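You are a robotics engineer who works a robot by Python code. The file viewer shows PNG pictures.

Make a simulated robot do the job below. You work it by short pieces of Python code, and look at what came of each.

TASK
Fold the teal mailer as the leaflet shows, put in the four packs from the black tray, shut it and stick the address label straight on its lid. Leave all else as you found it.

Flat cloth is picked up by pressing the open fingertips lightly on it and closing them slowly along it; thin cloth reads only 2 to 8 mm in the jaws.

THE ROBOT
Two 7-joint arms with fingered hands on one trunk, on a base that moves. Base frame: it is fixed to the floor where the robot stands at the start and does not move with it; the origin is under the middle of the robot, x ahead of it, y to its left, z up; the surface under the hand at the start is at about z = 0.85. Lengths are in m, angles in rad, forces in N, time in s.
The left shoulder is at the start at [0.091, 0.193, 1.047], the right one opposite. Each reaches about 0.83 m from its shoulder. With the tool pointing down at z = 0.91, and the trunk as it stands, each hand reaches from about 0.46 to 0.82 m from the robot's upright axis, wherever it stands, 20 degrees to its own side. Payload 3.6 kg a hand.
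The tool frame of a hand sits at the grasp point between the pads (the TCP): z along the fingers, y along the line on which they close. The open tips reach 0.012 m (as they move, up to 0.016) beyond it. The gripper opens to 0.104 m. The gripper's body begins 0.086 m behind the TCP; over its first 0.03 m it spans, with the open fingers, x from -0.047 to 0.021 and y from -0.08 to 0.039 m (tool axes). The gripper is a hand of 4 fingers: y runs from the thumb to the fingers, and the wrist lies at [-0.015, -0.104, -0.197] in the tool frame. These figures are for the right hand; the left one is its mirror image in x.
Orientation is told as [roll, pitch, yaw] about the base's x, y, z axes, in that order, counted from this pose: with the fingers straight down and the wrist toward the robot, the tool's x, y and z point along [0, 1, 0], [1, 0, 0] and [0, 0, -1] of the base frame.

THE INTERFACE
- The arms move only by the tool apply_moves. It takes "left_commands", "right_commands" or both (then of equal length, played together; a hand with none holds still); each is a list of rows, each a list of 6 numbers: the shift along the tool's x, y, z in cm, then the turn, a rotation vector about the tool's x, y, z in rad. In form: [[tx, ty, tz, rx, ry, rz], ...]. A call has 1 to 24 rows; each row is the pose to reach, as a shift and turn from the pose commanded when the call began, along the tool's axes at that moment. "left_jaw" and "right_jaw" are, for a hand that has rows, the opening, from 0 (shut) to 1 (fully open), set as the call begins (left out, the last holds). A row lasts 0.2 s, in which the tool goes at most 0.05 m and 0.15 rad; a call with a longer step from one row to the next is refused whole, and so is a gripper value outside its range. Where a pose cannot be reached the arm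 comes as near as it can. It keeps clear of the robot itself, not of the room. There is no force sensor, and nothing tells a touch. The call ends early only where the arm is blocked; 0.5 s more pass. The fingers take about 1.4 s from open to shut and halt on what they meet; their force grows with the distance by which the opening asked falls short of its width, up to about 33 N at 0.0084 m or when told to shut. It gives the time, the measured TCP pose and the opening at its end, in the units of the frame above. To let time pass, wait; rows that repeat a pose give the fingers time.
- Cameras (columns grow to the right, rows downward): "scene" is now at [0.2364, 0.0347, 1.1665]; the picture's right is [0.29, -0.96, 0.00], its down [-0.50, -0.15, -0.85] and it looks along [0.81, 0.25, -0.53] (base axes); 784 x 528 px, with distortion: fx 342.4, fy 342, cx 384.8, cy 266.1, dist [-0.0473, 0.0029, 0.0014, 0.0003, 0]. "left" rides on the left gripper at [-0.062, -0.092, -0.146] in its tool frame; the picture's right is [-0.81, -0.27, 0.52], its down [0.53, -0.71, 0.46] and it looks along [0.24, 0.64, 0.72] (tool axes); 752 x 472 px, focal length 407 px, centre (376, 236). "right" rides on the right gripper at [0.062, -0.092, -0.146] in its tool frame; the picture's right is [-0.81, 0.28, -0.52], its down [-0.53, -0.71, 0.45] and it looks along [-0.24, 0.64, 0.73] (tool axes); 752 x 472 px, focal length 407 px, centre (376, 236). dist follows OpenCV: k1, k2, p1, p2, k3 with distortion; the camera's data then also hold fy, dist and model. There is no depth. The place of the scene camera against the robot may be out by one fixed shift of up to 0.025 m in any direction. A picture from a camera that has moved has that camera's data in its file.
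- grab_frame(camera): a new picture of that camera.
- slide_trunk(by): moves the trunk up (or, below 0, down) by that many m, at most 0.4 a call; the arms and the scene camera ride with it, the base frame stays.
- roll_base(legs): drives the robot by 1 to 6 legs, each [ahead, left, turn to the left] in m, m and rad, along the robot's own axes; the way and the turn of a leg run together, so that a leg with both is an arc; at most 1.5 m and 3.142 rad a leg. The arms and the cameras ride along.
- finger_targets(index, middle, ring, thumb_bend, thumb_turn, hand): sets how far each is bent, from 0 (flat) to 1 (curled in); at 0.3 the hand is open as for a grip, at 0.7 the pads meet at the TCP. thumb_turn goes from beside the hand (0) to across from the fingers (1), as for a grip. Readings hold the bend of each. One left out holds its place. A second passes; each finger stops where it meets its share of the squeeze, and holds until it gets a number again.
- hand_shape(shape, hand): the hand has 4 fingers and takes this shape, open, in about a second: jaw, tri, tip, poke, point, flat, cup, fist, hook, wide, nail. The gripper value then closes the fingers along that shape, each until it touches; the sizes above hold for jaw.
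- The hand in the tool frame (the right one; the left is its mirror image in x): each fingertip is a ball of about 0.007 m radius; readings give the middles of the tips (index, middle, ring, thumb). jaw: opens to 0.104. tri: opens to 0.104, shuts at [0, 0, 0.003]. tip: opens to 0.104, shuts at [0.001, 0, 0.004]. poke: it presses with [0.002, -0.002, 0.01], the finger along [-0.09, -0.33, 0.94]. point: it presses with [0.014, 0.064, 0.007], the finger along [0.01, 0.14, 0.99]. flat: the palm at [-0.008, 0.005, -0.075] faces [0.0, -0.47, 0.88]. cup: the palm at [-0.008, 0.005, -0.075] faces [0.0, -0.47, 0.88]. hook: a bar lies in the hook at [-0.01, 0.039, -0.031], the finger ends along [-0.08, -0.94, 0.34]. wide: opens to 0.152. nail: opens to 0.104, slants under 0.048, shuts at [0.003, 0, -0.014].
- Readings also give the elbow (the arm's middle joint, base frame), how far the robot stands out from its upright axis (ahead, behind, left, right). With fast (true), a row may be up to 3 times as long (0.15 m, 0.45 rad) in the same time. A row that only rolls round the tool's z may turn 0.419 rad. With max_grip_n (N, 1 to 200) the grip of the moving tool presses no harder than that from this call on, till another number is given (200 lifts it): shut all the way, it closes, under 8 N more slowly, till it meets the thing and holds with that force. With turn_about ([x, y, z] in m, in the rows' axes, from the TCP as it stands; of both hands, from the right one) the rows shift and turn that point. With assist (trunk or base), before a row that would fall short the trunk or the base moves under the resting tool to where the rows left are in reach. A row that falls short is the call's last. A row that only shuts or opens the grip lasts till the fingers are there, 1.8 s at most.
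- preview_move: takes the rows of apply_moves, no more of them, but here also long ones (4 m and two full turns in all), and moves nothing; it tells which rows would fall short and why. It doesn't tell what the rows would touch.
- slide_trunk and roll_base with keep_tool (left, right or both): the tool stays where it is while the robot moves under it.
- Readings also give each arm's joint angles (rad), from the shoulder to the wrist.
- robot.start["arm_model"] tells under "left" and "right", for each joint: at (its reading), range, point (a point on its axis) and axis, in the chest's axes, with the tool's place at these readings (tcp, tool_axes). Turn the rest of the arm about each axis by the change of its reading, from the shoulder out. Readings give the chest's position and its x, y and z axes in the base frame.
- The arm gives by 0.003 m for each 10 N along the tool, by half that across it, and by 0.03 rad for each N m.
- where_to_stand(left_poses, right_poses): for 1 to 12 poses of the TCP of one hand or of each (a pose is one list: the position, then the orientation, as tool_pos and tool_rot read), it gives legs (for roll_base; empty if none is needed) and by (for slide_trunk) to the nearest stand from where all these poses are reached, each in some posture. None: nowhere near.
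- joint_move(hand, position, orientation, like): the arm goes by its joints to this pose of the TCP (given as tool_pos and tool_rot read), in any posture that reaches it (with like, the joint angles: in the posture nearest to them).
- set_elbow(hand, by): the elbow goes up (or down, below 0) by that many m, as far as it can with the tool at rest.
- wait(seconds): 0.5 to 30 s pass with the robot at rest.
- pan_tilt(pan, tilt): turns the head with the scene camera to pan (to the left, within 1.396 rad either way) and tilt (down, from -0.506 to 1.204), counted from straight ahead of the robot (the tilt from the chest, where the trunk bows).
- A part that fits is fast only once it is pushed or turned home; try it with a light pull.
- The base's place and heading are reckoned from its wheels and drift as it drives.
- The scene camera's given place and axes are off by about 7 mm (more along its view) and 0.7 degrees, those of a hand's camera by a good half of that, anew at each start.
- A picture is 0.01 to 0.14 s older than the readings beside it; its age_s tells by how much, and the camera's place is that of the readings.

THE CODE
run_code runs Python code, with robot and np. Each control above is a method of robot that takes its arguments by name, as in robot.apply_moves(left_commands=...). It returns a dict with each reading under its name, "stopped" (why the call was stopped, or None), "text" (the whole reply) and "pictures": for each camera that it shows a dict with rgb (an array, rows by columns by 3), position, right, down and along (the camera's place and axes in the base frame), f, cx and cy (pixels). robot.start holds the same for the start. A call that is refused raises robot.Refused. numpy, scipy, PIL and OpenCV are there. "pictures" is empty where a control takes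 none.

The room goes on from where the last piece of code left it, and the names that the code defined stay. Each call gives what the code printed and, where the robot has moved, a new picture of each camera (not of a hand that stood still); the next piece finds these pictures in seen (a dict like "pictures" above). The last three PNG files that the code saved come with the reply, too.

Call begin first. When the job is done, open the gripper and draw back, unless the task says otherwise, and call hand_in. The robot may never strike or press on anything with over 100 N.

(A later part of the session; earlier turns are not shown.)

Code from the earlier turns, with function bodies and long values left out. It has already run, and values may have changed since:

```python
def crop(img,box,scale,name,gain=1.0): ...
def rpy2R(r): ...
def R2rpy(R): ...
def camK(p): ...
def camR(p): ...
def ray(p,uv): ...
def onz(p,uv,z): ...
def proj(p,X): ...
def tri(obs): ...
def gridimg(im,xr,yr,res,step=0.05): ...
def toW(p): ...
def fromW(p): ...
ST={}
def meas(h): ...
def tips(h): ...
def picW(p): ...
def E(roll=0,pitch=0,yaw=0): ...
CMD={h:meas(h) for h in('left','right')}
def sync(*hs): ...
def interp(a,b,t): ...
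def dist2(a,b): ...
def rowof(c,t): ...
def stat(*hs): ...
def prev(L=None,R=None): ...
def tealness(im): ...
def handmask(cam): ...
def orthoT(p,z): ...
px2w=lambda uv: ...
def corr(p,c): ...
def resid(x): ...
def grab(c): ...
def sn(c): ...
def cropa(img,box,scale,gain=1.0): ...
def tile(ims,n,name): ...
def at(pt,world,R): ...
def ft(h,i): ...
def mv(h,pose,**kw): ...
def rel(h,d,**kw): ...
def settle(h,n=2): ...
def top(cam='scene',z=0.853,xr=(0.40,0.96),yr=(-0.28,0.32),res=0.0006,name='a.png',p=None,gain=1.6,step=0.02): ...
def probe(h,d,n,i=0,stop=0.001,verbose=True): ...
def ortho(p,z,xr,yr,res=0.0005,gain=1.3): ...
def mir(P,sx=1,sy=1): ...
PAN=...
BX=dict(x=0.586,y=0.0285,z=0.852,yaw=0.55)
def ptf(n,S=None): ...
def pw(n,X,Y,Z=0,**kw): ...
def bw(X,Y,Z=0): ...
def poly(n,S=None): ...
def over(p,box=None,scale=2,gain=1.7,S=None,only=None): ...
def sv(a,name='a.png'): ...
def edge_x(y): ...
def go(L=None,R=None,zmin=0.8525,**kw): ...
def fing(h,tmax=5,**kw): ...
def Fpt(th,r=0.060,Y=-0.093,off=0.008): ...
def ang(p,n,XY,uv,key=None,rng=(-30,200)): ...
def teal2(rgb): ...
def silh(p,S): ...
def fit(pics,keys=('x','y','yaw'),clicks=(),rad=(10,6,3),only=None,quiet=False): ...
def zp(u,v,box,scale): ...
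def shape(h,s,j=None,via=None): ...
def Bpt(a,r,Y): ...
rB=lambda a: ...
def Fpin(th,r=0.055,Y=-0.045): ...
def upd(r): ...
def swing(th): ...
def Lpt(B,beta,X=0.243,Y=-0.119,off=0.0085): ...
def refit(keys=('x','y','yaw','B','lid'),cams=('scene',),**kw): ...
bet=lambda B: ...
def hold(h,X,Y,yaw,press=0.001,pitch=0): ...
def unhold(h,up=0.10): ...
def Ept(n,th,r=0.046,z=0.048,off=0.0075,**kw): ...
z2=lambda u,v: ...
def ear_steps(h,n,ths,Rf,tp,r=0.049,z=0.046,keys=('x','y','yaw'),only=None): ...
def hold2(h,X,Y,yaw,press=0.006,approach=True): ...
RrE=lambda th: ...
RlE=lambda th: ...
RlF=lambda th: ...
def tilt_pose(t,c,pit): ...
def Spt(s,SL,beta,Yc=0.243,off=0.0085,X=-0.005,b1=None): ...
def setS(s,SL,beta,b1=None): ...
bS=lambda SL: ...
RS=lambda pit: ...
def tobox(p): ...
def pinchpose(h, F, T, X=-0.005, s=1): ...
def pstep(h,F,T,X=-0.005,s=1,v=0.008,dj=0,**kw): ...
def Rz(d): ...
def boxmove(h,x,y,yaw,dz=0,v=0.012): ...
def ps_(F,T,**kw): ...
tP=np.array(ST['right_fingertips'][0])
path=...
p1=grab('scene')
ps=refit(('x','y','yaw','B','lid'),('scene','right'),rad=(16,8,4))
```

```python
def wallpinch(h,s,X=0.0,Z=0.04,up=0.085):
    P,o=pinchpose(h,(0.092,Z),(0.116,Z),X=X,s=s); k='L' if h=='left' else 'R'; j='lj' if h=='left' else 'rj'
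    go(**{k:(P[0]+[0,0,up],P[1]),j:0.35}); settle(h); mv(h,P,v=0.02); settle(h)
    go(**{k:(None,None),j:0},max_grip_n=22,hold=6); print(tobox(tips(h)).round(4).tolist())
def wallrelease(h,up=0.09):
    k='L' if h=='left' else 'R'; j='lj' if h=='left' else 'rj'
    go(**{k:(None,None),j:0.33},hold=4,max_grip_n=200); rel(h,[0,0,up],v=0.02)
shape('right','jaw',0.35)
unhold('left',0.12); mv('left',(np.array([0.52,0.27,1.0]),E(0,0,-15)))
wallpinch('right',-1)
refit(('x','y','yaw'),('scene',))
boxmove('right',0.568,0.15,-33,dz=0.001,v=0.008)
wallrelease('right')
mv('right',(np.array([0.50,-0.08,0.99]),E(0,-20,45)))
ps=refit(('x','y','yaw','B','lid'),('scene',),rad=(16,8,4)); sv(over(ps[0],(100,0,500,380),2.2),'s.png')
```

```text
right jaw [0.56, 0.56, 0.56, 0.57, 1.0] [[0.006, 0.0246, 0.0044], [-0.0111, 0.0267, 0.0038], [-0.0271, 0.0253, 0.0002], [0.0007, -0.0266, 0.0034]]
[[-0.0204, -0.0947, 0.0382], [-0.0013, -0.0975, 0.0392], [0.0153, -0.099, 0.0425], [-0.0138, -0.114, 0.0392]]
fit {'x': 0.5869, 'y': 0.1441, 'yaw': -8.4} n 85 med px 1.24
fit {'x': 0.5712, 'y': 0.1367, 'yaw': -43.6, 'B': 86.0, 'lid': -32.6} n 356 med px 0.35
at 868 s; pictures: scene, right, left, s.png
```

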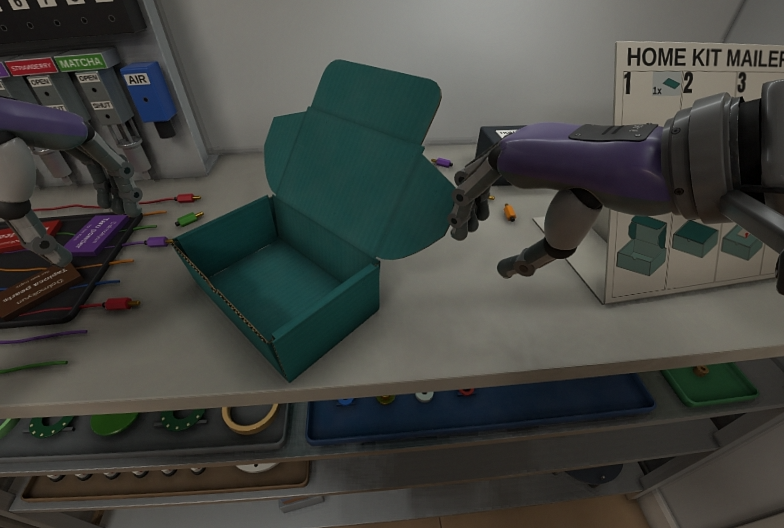

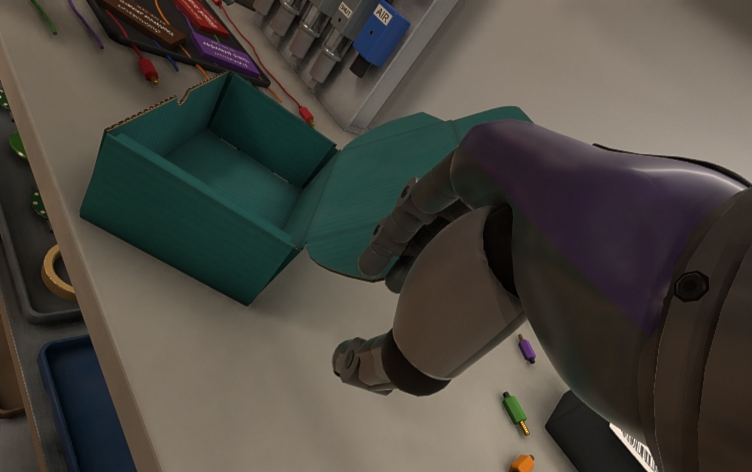

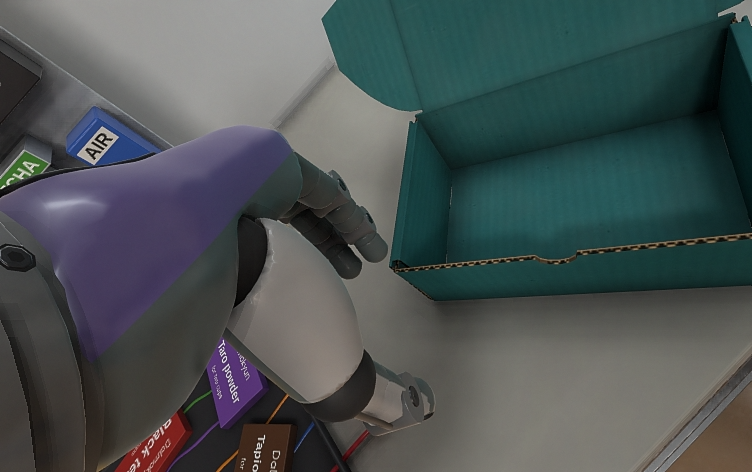

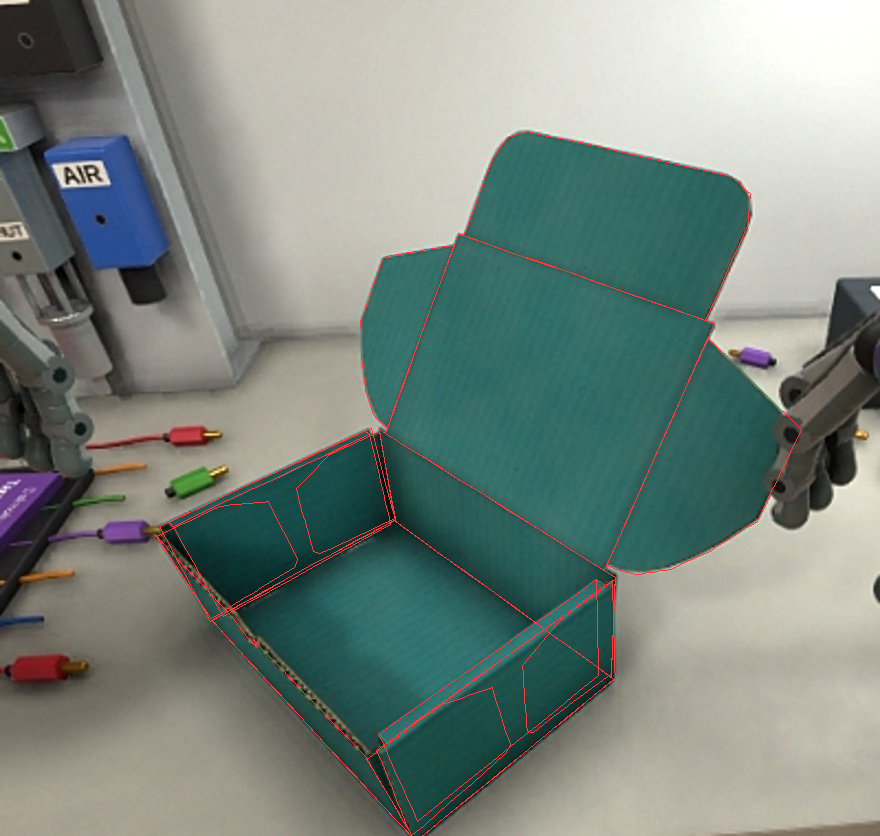

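```python
hold2('left',-0.003,0.04,0,press=0.005)
shape('right','point'); tP=np.array(ST['right_fingertips'][0])
def Dpt(s,th,lid,d=0.047,off=0.0085,sx=0.064):
    n='dL' if s>0 else 'dR'
    return pw(n,0.1394+sx,s*(0.0972+d),-off,lid=lid,**{n:th})
ry=BX['yaw']
dpath=[at(tP,Dpt(-1,th,l,d,o),E(0,pt,ry+y)) for th,l,d,o,pt,y in [(0,-33,0.11,0.024,-40,98),(0,-33,0.044,0.024,-40,98),(0,-24,0.044,0.016,-40,98),(15,-16,0.045,0.012,-38,98),(35,-13,0.046,0.0095,-35,98),(55,-15,0.047,0.0085,-32,97),(75,-20,0.047,0.0085,-30,95),(95,-27,0.047,0.0085,-28,92),(112,-32,0.047,0.0085,-26,90),(125,-36,0.047,0.0085,-25,88)]]
for p,R in dpath: print(p.round(3),(p+R@[-0.015,-0.104,-0.197]).round(3))
prev(R=dpath)
```

```text
left holds, lag mm [ 0.2 -2.3  7. ] defl [[0.0, 0.0, 0.0], [0.0, 0.0, 0.0], [0.0, 0.0, 0.0], [0.9, -0.7, 0.8]] [0.8616 0.8609 0.8654 0.8608]
right point [0.29, 1.0, 1.0, 0.99, 0.87] [[0.0138, 0.0617, -0.0001], [-0.01, -0.0068, -0.0566], [-0.0247, -0.01, -0.0623], [0.0174, 0.0319, -0.0263]]
[ 0.506 -0.149  0.921] [ 0.398 -0.326  1.005]
[ 0.552 -0.101  0.921] [ 0.444 -0.278  1.005]
[ 0.542 -0.092  0.933] [ 0.434 -0.269  1.018]
[ 0.523 -0.08   0.946] [ 0.417 -0.254  1.038]
[ 0.509 -0.064  0.955] [ 0.406 -0.234  1.057]
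[ 0.505 -0.051  0.963] [ 0.402 -0.214  1.075]
[ 0.51  -0.039  0.969] [ 0.404 -0.196  1.088]
[ 0.522 -0.031  0.975] [ 0.411 -0.179  1.1  ]
[ 0.535 -0.026  0.976] [ 0.422 -0.167  1.108]
[ 0.546 -0.023  0.975] [ 0.43  -0.158  1.11 ]
every row is in reach
right fingertips at the last pose, as now bent (base frame): [[0.624, 0.225, 1.002], [0.56, 0.162, 1.025], [0.562, 0.147, 1.029], [0.587, 0.21, 1.014]]
at 875 s; pictures: scene, right, left
```

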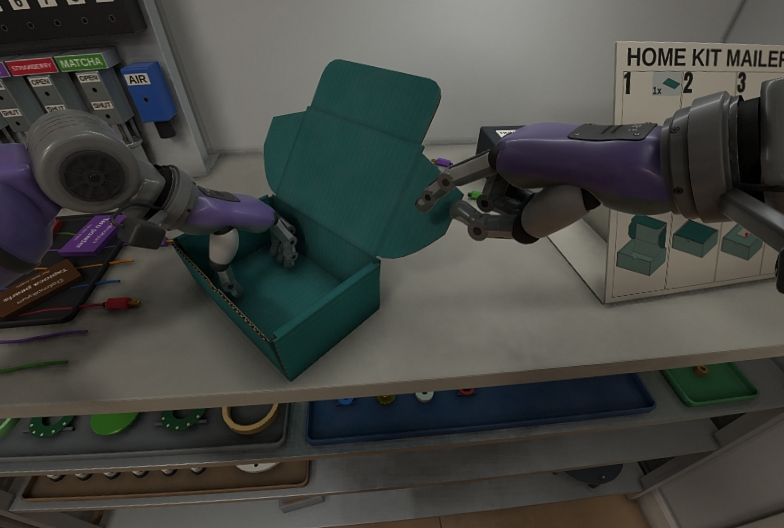

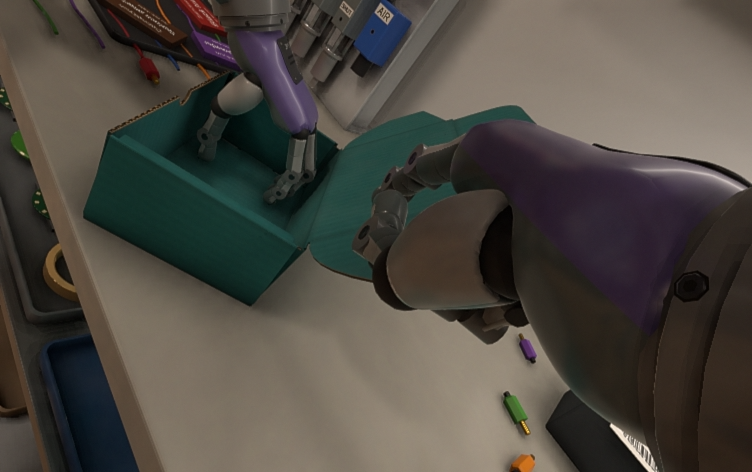

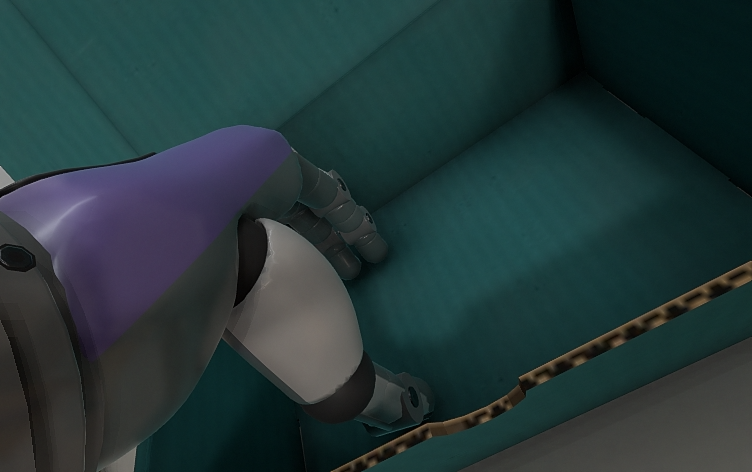

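```python
mv('right',(np.array([0.475,-0.15,0.96]),dpath[0][1])); mv('right',dpath[0]); settle('right'); mv('right',dpath[1],v=0.012)
p0=grab('scene')
go(R=dpath[2:5],v=0.008); stat('right')
BX.update(dR=35,lid=-13); ps=refit(('x','y','yaw','lid','dR'),('scene','left'),rad=(16,8,4)); tile([cropa(p0['rgb'],(240,40,540,340),2.4,1.7),over(ps[0],(240,40,540,340),2.4)],2,'s.png')
```

```text
right pos [ 0.5093 -0.0655  0.9557] rpy [  0.3 -35.3  54.1] err mm [-0.  -1.   0.3] deg 0.4 gap 0.0958 bend [0.29, 1.0, 1.0, 0.99, 0.87] q [2.948, 1.075, -2.525, 2.344, 2.59, 0.154, -0.88]
fit {'x': 0.5699, 'y': 0.1368, 'yaw': -43.6, 'lid': -3.6, 'dR': 19.5} n 327 med px 0.72
at 883 s; pictures: scene, right, s.png
```

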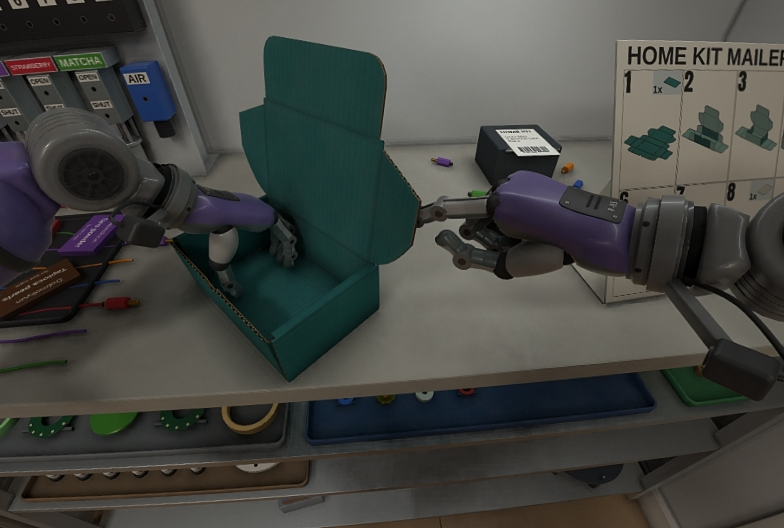

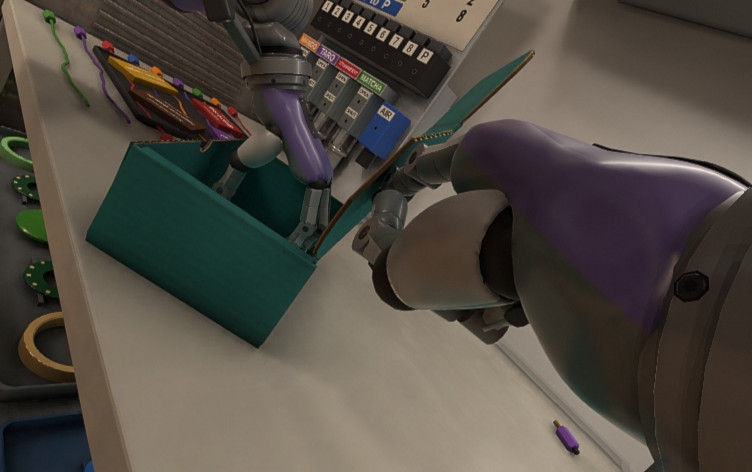

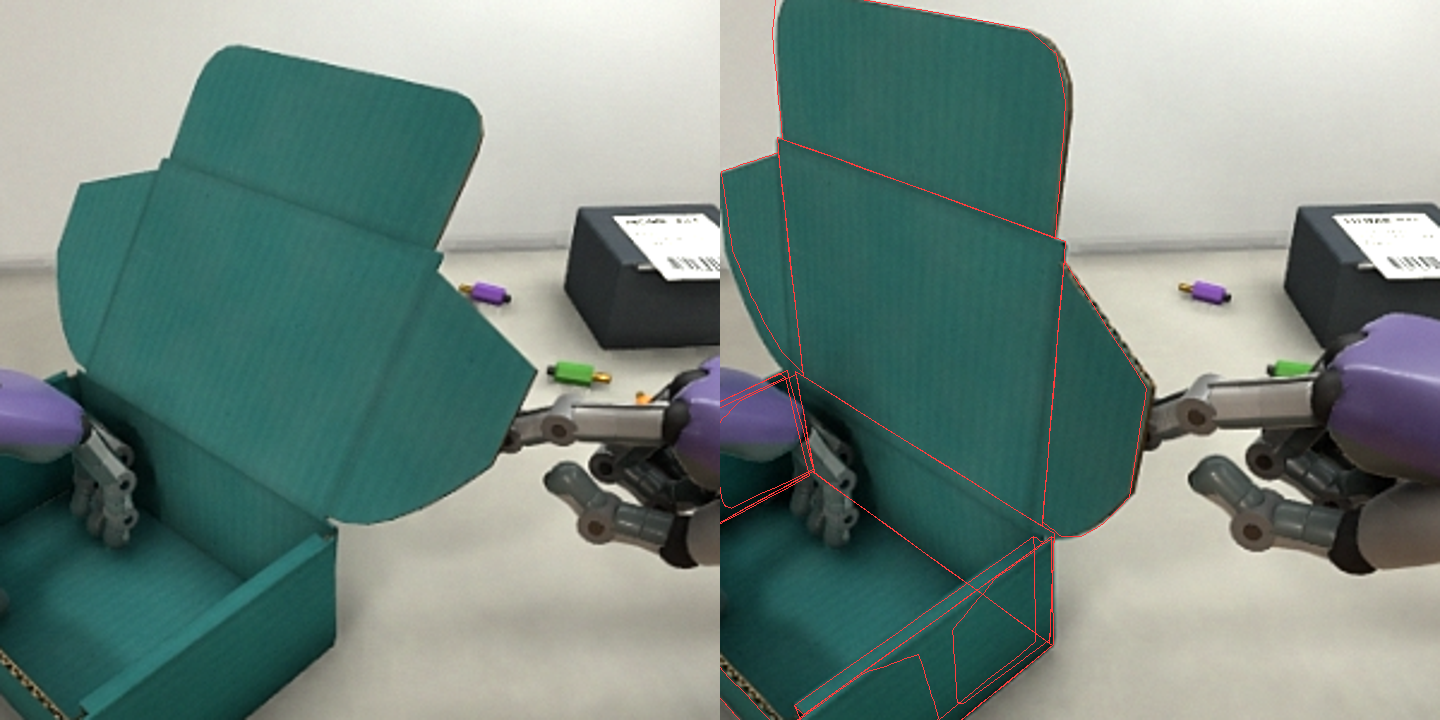

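```python
go(R=dpath[5:8],v=0.006); stat('right')
BX.update(dR=90,lid=-22); ps=refit(('B','lid','dR'),('scene',),rad=(20,10,4)); sv(over(ps[0],(240,40,540,340),2.8),'s.png'); print(tobox(tips('right'))[0])
```

```text
right pos [ 0.5082 -0.0559  0.9605] rpy [  0.1 -33.5  53.9] err mm [-13.9 -24.8 -14. ] deg 7.8 gap 0.0001 bend [0.28, 1.0, 1.0, 0.99, 0.87] q [2.962, 1.021, -2.517, 2.356, 2.81, 0.182, -1.045]
fit {'B': 96.0, 'lid': -38.1, 'dR': 90.0} n 195 med px 0.53
[ 0.0677 -0.1316  0.1441]
at 884 s; pictures: scene, right, s.png
```

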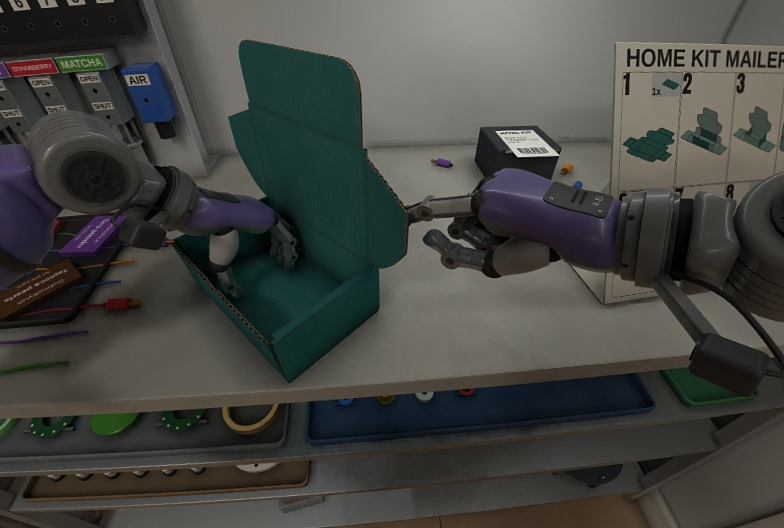

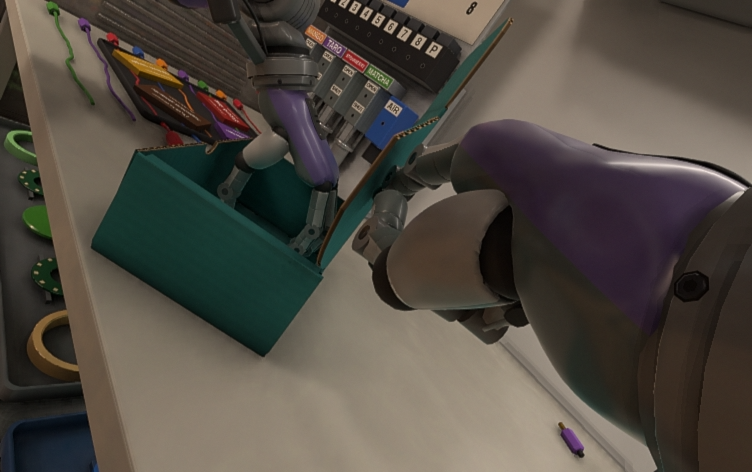

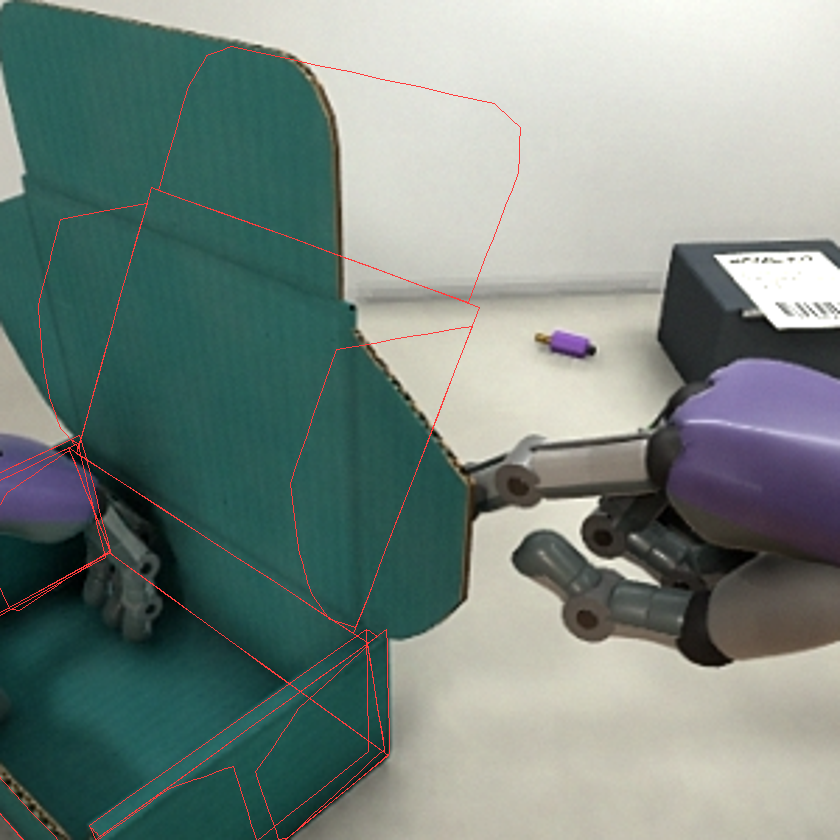

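```python
sync('right'); BX.update(B=87,lid=6,dR=25)
ps=refit(('B','lid','dR'),('scene',),rad=(20,10,4))
go(R=[dpath[3],dpath[2],dpath[1]],v=0.01); stat('right')
mv('right',dpath[0]); stat('right')
print(robot.start['arm_model']['right'])
BX.update(B=86,lid=-22,dR=0); ps=refit(('B','lid','dR'),('scene',),rad=(20,10,4))
```

```text
fit {'B': 89.3, 'lid': 1.2, 'dR': 16.4} n 301 med px 0.55
right pos [ 0.5511 -0.1021  0.9196] rpy [ -0.4 -40.2  54.9] err mm [-0.6 -0.6 -1.5] deg 0.4 gap 0.0961 bend [0.29, 1.0, 1.0, 0.99, 0.87] q [2.124, 1.265, -1.765, 2.138, 2.529, -0.075, -1.115]
right pos [ 0.5057 -0.1489  0.9204] rpy [ -0.3 -40.2  54.7] err mm [-0.6  0.4 -0.7] deg 0.3 gap 0.0961 bend [0.29, 1.0, 1.0, 0.99, 0.87] q [1.859, 1.494, -1.504, 2.238, 2.709, -0.199, -1.349]
{'at': [2.28429, 0.832, -0.75573, 1.80275, 1.27584, -2.0101, 0.75381], 'range': [[-1.15192, 2.96706], [-0.40143, 2.56563], [-2.56563, 2.56563], [0.03491, 2.51327], [-2.86234, 2.86234], [-2.00713, 2.00713], [-3.00197, 3.00197]], 'point': [[0.02, -0.1246, 0.0], [0.02, -0.1926, 0.0], [0.0677, -0.2618, 0.0412], [0.1761, -0.4098, 0.1632], [0.1709, -0.3706, 0.2514], [0.1302, -0.2493, 0.3997], [0.1827, -0.2493, 0.3832]], 'axis': [[0.0, -1.0, 0.0], [0.6545, 0.0, -0.7561], [0.5091, -0.7393, 0.4407], [-0.8557, -0.49, 0.1665], [-0.2074, 0.6195, 0.7571], [0.2048, -0.7293, 0.6528], [0.954, -0.0005, -0.2999]], 'slides': [False, False, False, False, False, False, False], 'tcp': [0.3299, -0.2344, 0.2999], 'tool_axes': [[0.0005, 1.0, 0.0001], [0.8136, -0.0005, 0.5814], [0.5814, -0.0003, -0.8136]]}
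fit {'B': 90.5, 'lid': -11.6, 'dR': 6.6} n 303 med px 0.62
at 889 s; pictures: scene, right
```

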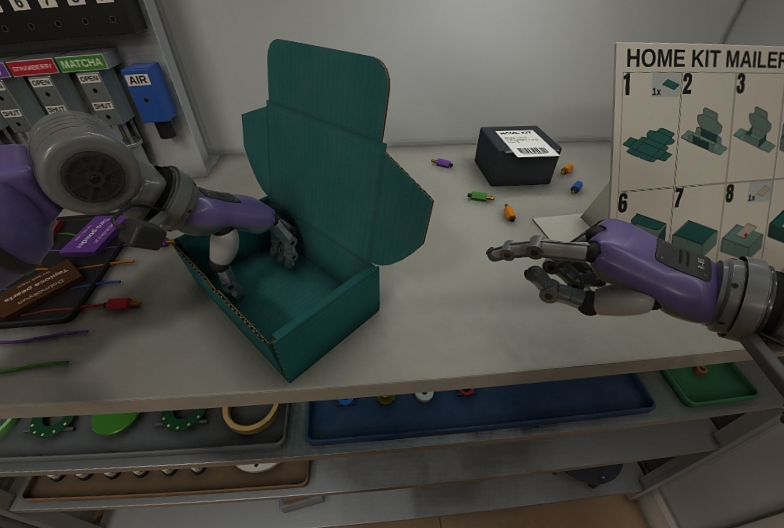

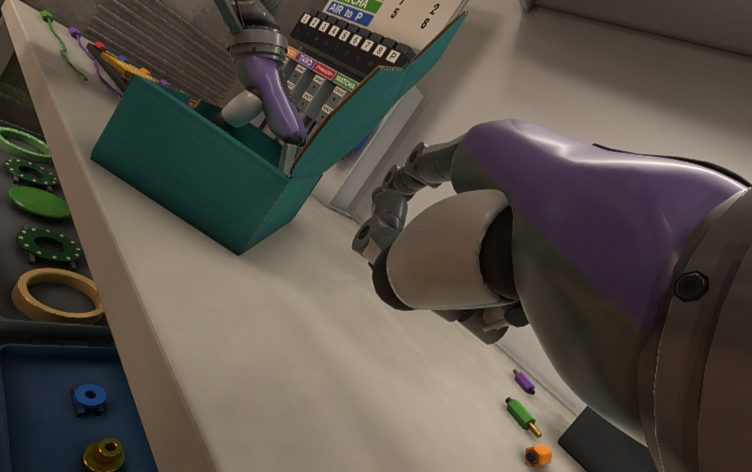

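```python
def mk(s,L,sx=0.056):
    return [at(tP*[ -s,1,1],Dpt(s,th,l,d,o,sx),E(0,pt,BX['yaw']-s*y)) for th,l,d,o,pt,y in L]
dpath=mk(-1,[(5,-12,0.11,0.02,-20,96),(5,-12,0.048,0.02,-20,96),(8,-8,0.048,0.011,-20,96),(22,0,0.049,0.010,-20,96),(40,3,0.049,0.009,-19,96),(56,0,0.049,0.0085,-18,95),(75,-6,0.049,0.0085,-17,93),(95,-13,0.049,0.0085,-16,90),(112,-20,0.049,0.0085,-15,88),(125,-25,0.049,0.0085,-15,86)])
prev(R=dpath)
mv('right',dpath[0]); settle('right'); mv('right',dpath[1],v=0.012); stat('right')
go(R=dpath[2:6],v=0.006); stat('right')
BX.update(dR=50,lid=3); ps=refit(('B','lid','dR'),('scene',),rad=(20,10,4)); sv(over(ps[0],(200,20,500,320),2.8),'s.png'); print(tobox(tips('right'))[0])
```

```text
every row is in reach
right fingertips at the last pose, as now bent (base frame): [[0.609, 0.255, 0.993], [0.546, 0.196, 1.03], [0.549, 0.181, 1.035], [0.573, 0.241, 1.011]]
right pos [ 0.5108 -0.0877  0.9569] rpy [ -0.2 -20.2  52.6] err mm [-0.8  0.2  2. ] deg 0.3 gap 0.0961 bend [0.29, 1.0, 1.0, 0.99, 0.87] q [2.29, 1.192, -1.587, 2.281, 1.428, -0.641, 0.288]
right pos [ 0.4739 -0.0357  0.9621] rpy [ -0.1 -17.9  51.2] err mm [-1.1 -2.   1.2] deg 0.3 gap 0.0961 bend [0.31, 1.0, 1.0, 0.99, 0.87] q [2.3, 1.042, -1.529, 2.417, 1.173, -0.806, 0.703]
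fit {'B': 91.7, 'lid': 5.2, 'dR': 50.0} n 286 med px 0.79
[ 0.0303 -0.1345  0.127 ]
at 896 s; pictures: scene, right, s.png
```

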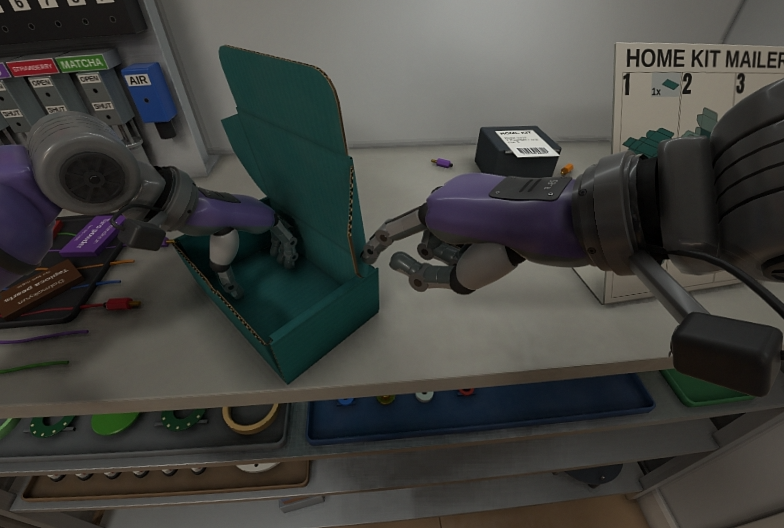

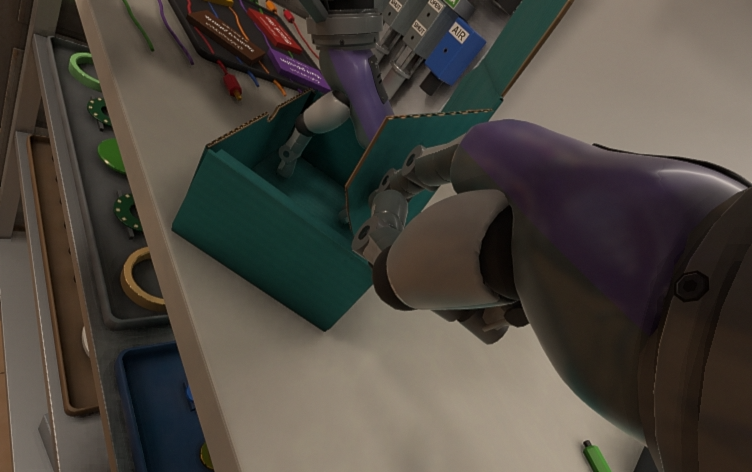

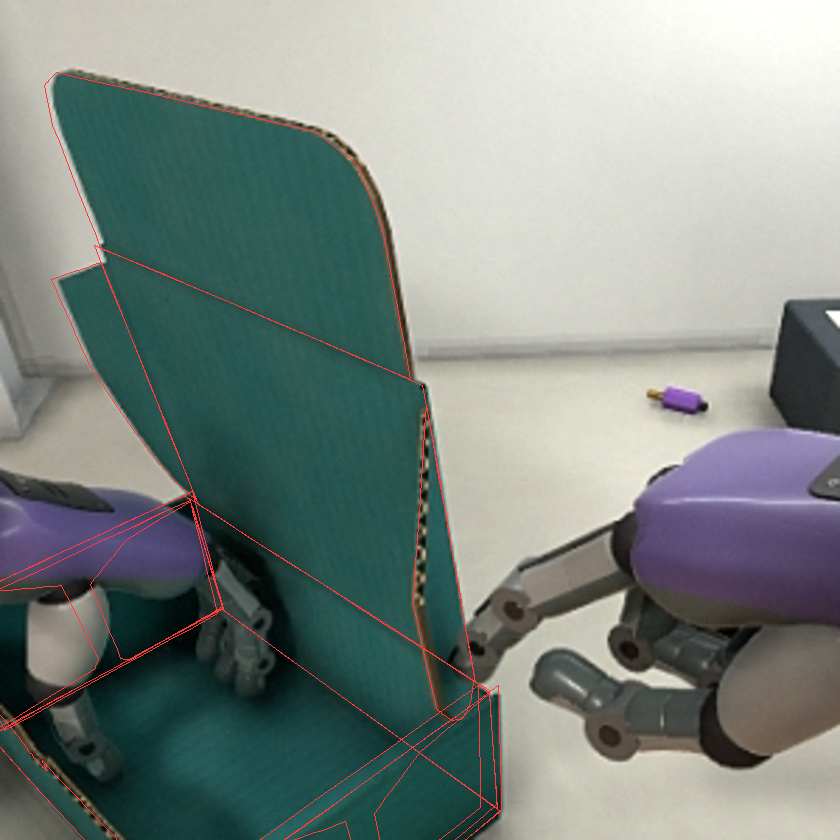

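```python
def steps(h,path,v=0.006,lim=0.006):
    for P in path:
        mv(h,P,v=v); e=meas(h)[0]-CMD[h][0]
        print(' err',(e*1000).round(1),'q',np.round(ST[h+'_joint angles'],2))
        if np.linalg.norm(e)>lim: print('HALT'); return False
    return True
steps('right',dpath[6:9])
BX.update(dR=110,lid=-15); ps=refit(('x','y','yaw','B','lid','dR'),('scene','right','left'),rad=(20,10,4)); tile([over(ps[0],(200,20,500,320),2.4),over(ps[1],(250,0,550,300),2.4)],2,'s.png'); print(tobox(tips('right'))[0])
```

```text
err [0.5 0.3 0.6] q [ 2.31  0.97 -1.52  2.4   1.14 -0.87  0.79]
 err [-0.5  0.1  1.1] q [ 2.33  0.89 -1.5   2.36  1.13 -0.94  0.86]
 err [-0.8 -0.3 -0.2] q [ 2.34  0.84 -1.5   2.3   1.14 -0.97  0.87]
fit {'x': 0.5729, 'y': 0.1357, 'yaw': -42.7, 'B': 91.9, 'lid': -10.7, 'dR': 115.9} n 523 med px 0.33
[ 0.0342 -0.0876  0.1413]
at 899 s; pictures: scene, right, s.png
```

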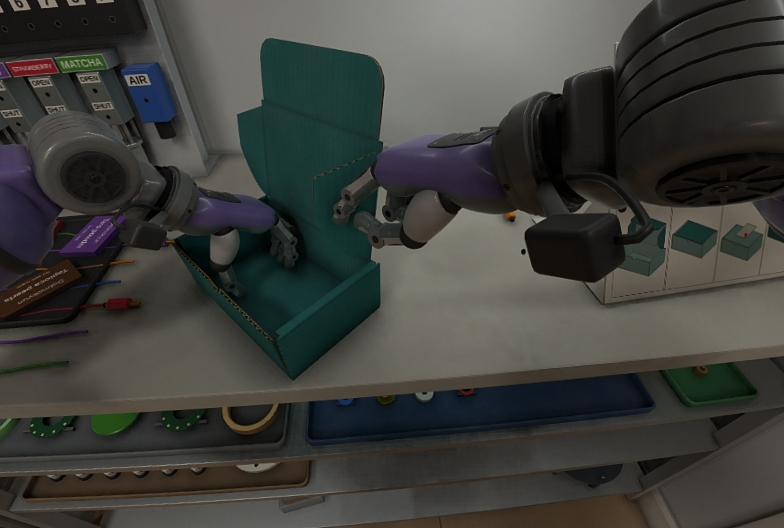

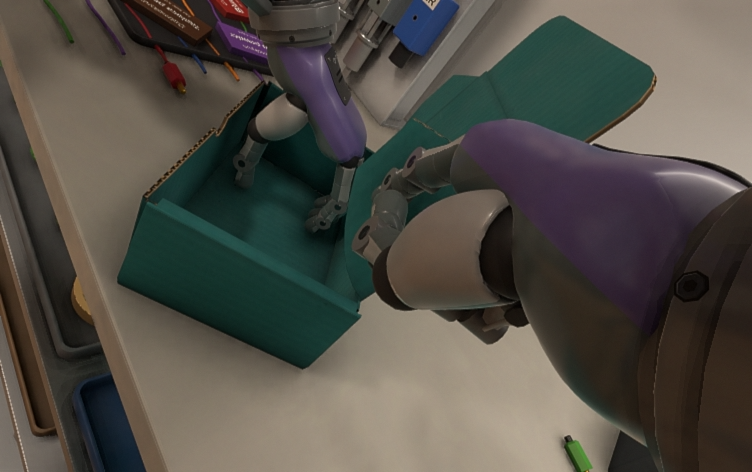

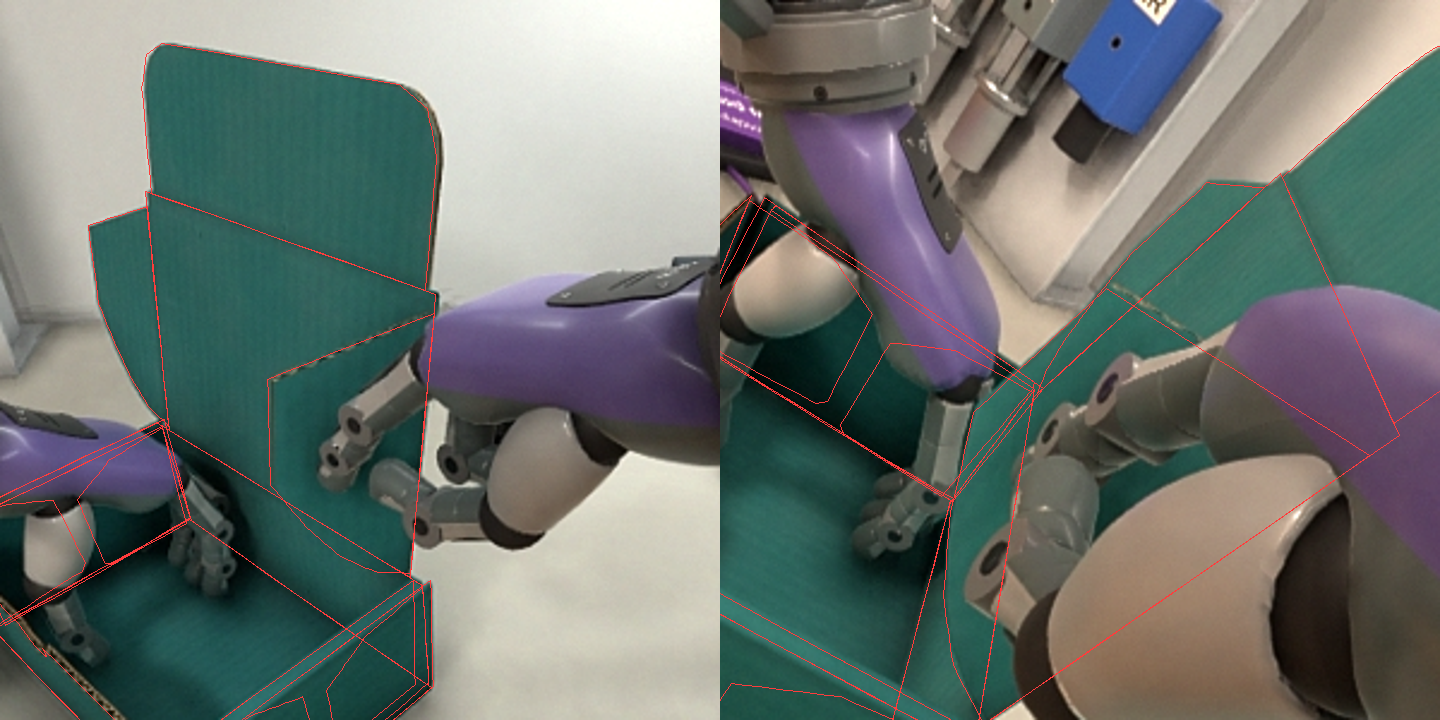

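```python
back=mk(-1,[(95,-11,0.048,0.0085,-16,90),(75,-10,0.048,0.0085,-17,93),(60,-10,0.052,0.018,-18,95)])
go(R=back,v=0.008)
def angD(s,cams):
    n='dL' if s>0 else 'dR'
    ps=refit(('B','lid',n),cams,rad=(14,8,4)); return ps
BX.update(dR=85,lid=-10); ps=angD(-1,('scene','right')); tile([over(ps[0],(200,20,500,320),2.4),over(ps[1],(250,0,550,300),2.4)],2,'s.png')
```

```text
fit {'B': 92.3, 'lid': -8.5, 'dR': 70.0} n 504 med px 0.50
at 902 s; pictures: scene, right, s.png
```

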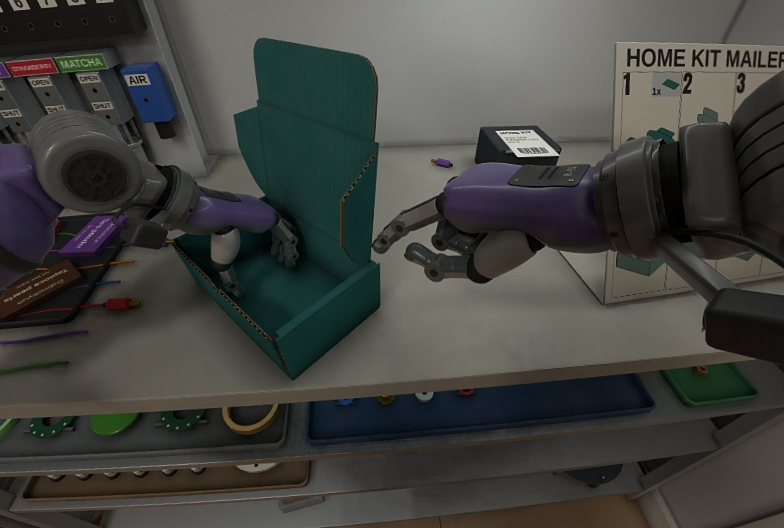

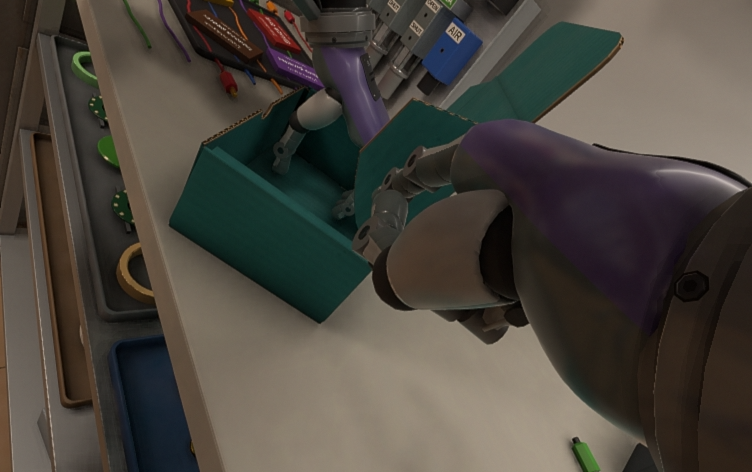

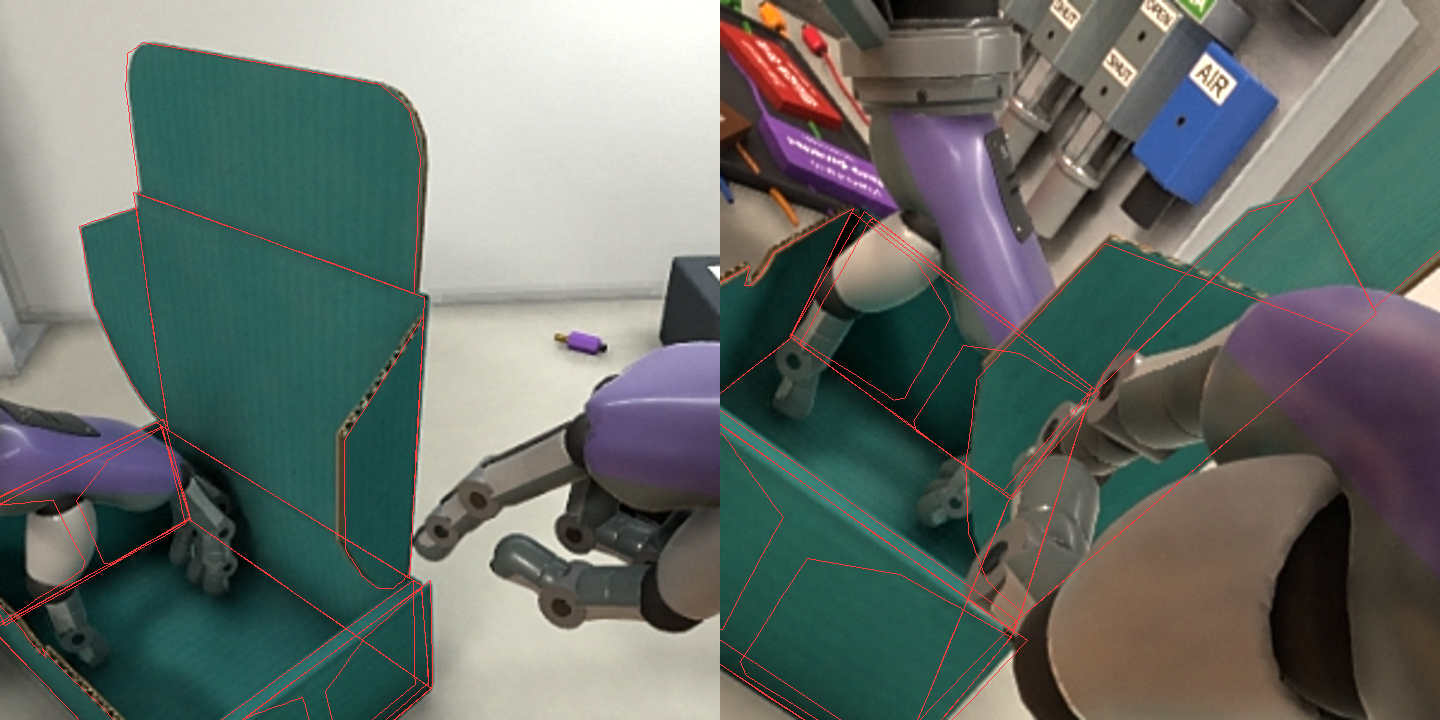

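```python
fw=mk(-1,[(72,-9,0.047,0.0085,-17,93),(95,-9,0.047,0.0085,-16,90),(115,-12,0.047,0.0085,-15,86),(126,-15,0.047,0.0085,-15,82),(135,-18,0.047,0.0085,-15,78)])
steps('right',fw,v=0.007)
BX.update(dR=135,lid=-17); ps=angD(-1,('scene','right')); a=over(ps[0],(200,20,500,320),2.4)
go(R=fw[-2::-1]+[back[-1]],v=0.008)
BX.update(dR=92,lid=-10); ps=angD(-1,('scene','right')); tile([a,over(ps[0],(200,20,500,320),2.4)],2,'s.png')
```

```text
err [-0.1  1.2  1.9] q [ 2.28  0.98 -1.48  2.37  1.19 -0.86  0.71]
 err [-0.2 -0.6  2.4] q [ 2.29  0.89 -1.48  2.35  1.12 -0.95  0.84]
 err [-1.1 -0.3  1.9] q [ 2.31  0.8  -1.47  2.31  1.09 -1.03  0.93]
 err [-0.4  0.   2. ] q [ 2.31  0.76 -1.47  2.3   1.04 -1.09  1.02]
 err [-0.4 -0.6  2.6] q [ 2.31  0.73 -1.47  2.29  0.99 -1.15  1.1 ]
fit {'B': 92.2, 'lid': -16.2, 'dR': 135.0} n 441 med px 0.47
fit {'B': 93.2, 'lid': -12.8, 'dR': 83.6} n 504 med px 0.59
at 909 s; pictures: scene, right, s.png
```

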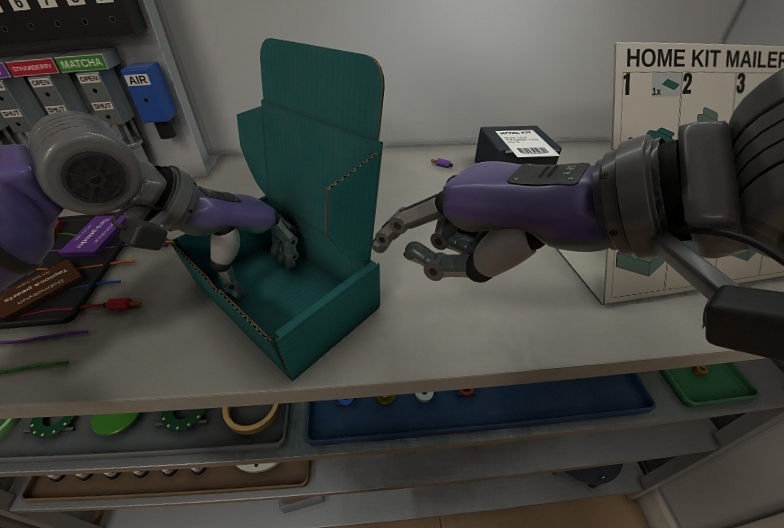

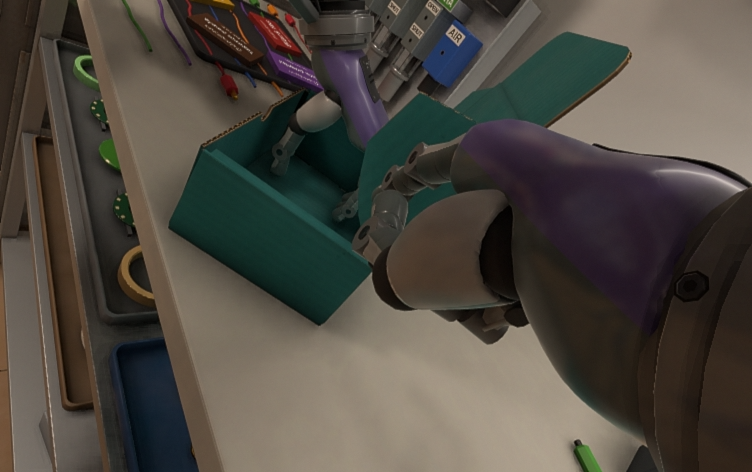

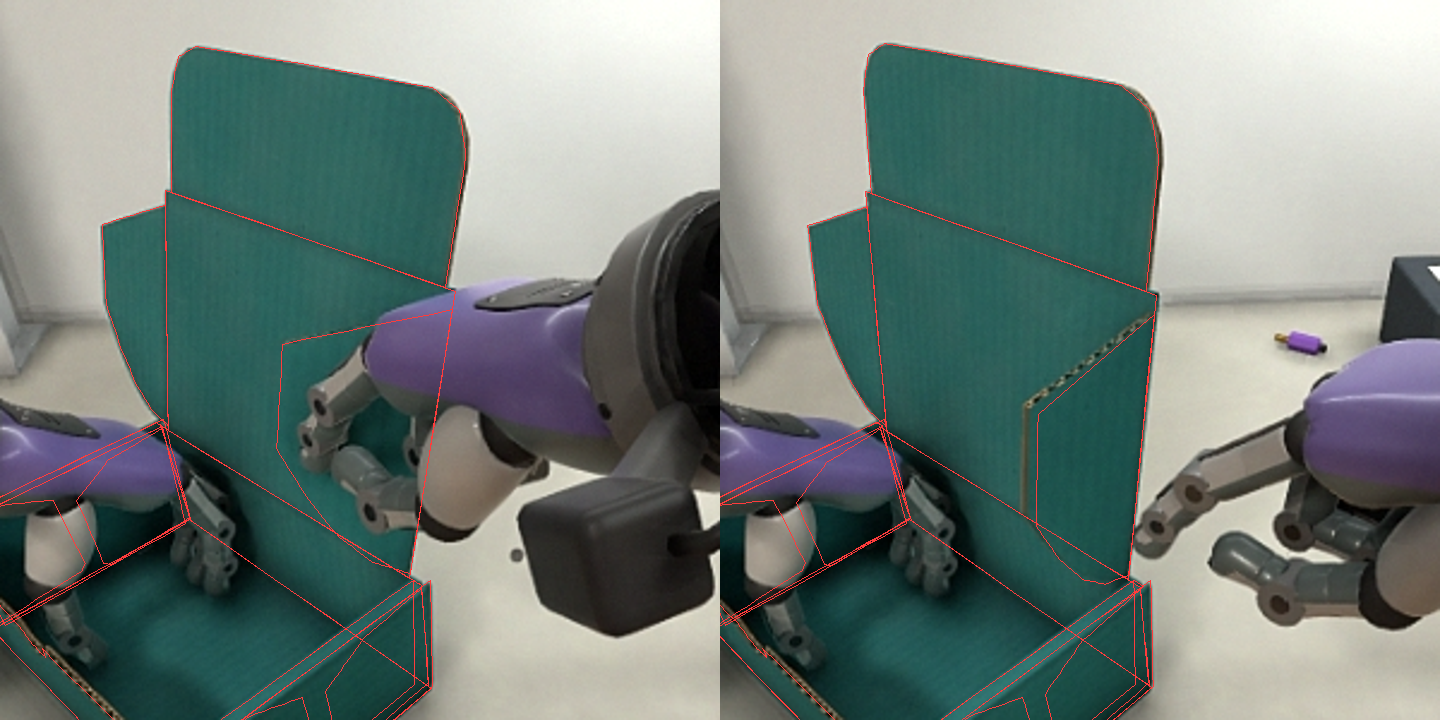

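```python
p=ps[0]
fit([p],('x','y','yaw','B','lid','dR'),clicks=[(p,'dR',(0.24,-0.1605),np.array([327.2,189.3]))],only=['base','F','SR','SL','lid','T','dL','B'],rad=(6,3))
sv(over(p,(290,130,410,300),6),'s.png')
```

```text
fit {'x': 0.5723, 'y': 0.1362, 'yaw': -42.7, 'B': 92.7, 'lid': -12.3, 'dR': 449.1} n 259 med px 0.21
at 909 s; pictures: s.png
```

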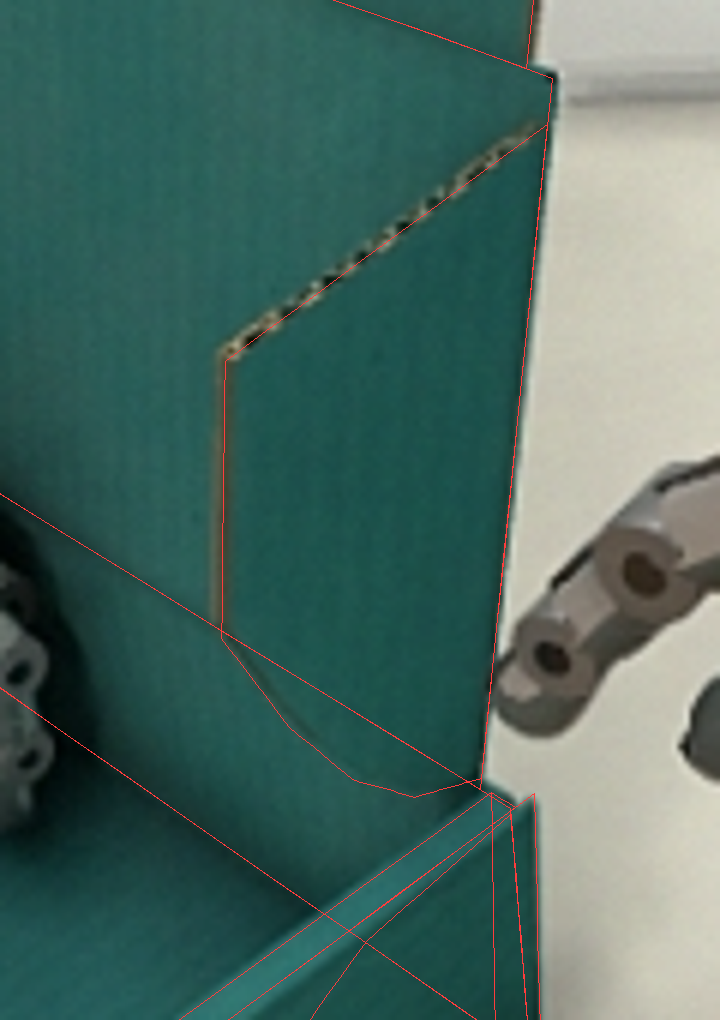

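```python
BX['dR']=89
fw2=fw[1:]+mk(-1,[(139,-19,0.047,0.0085,-15,77)])
go(R=fw2,v=0.008); go(R=fw2[-2::-1]+[back[-1]],v=0.008)
mv('right',(np.array([0.47,-0.09,0.99]),E(0,-10,48)))
p=grab('scene'); BX['dR']=93; fit([p],('x','y','yaw','B','lid'),only=['base','F','SR','SL','lid','T','dL','B'],rad=(6,3))
sv(over(p,(290,130,410,300),6),'s.png')
```

```text
fit {'x': 0.5729, 'y': 0.1358, 'yaw': -42.4, 'B': 92.6, 'lid': -12.6} n 258 med px 0.21
at 915 s; pictures: scene, right, s.png
```

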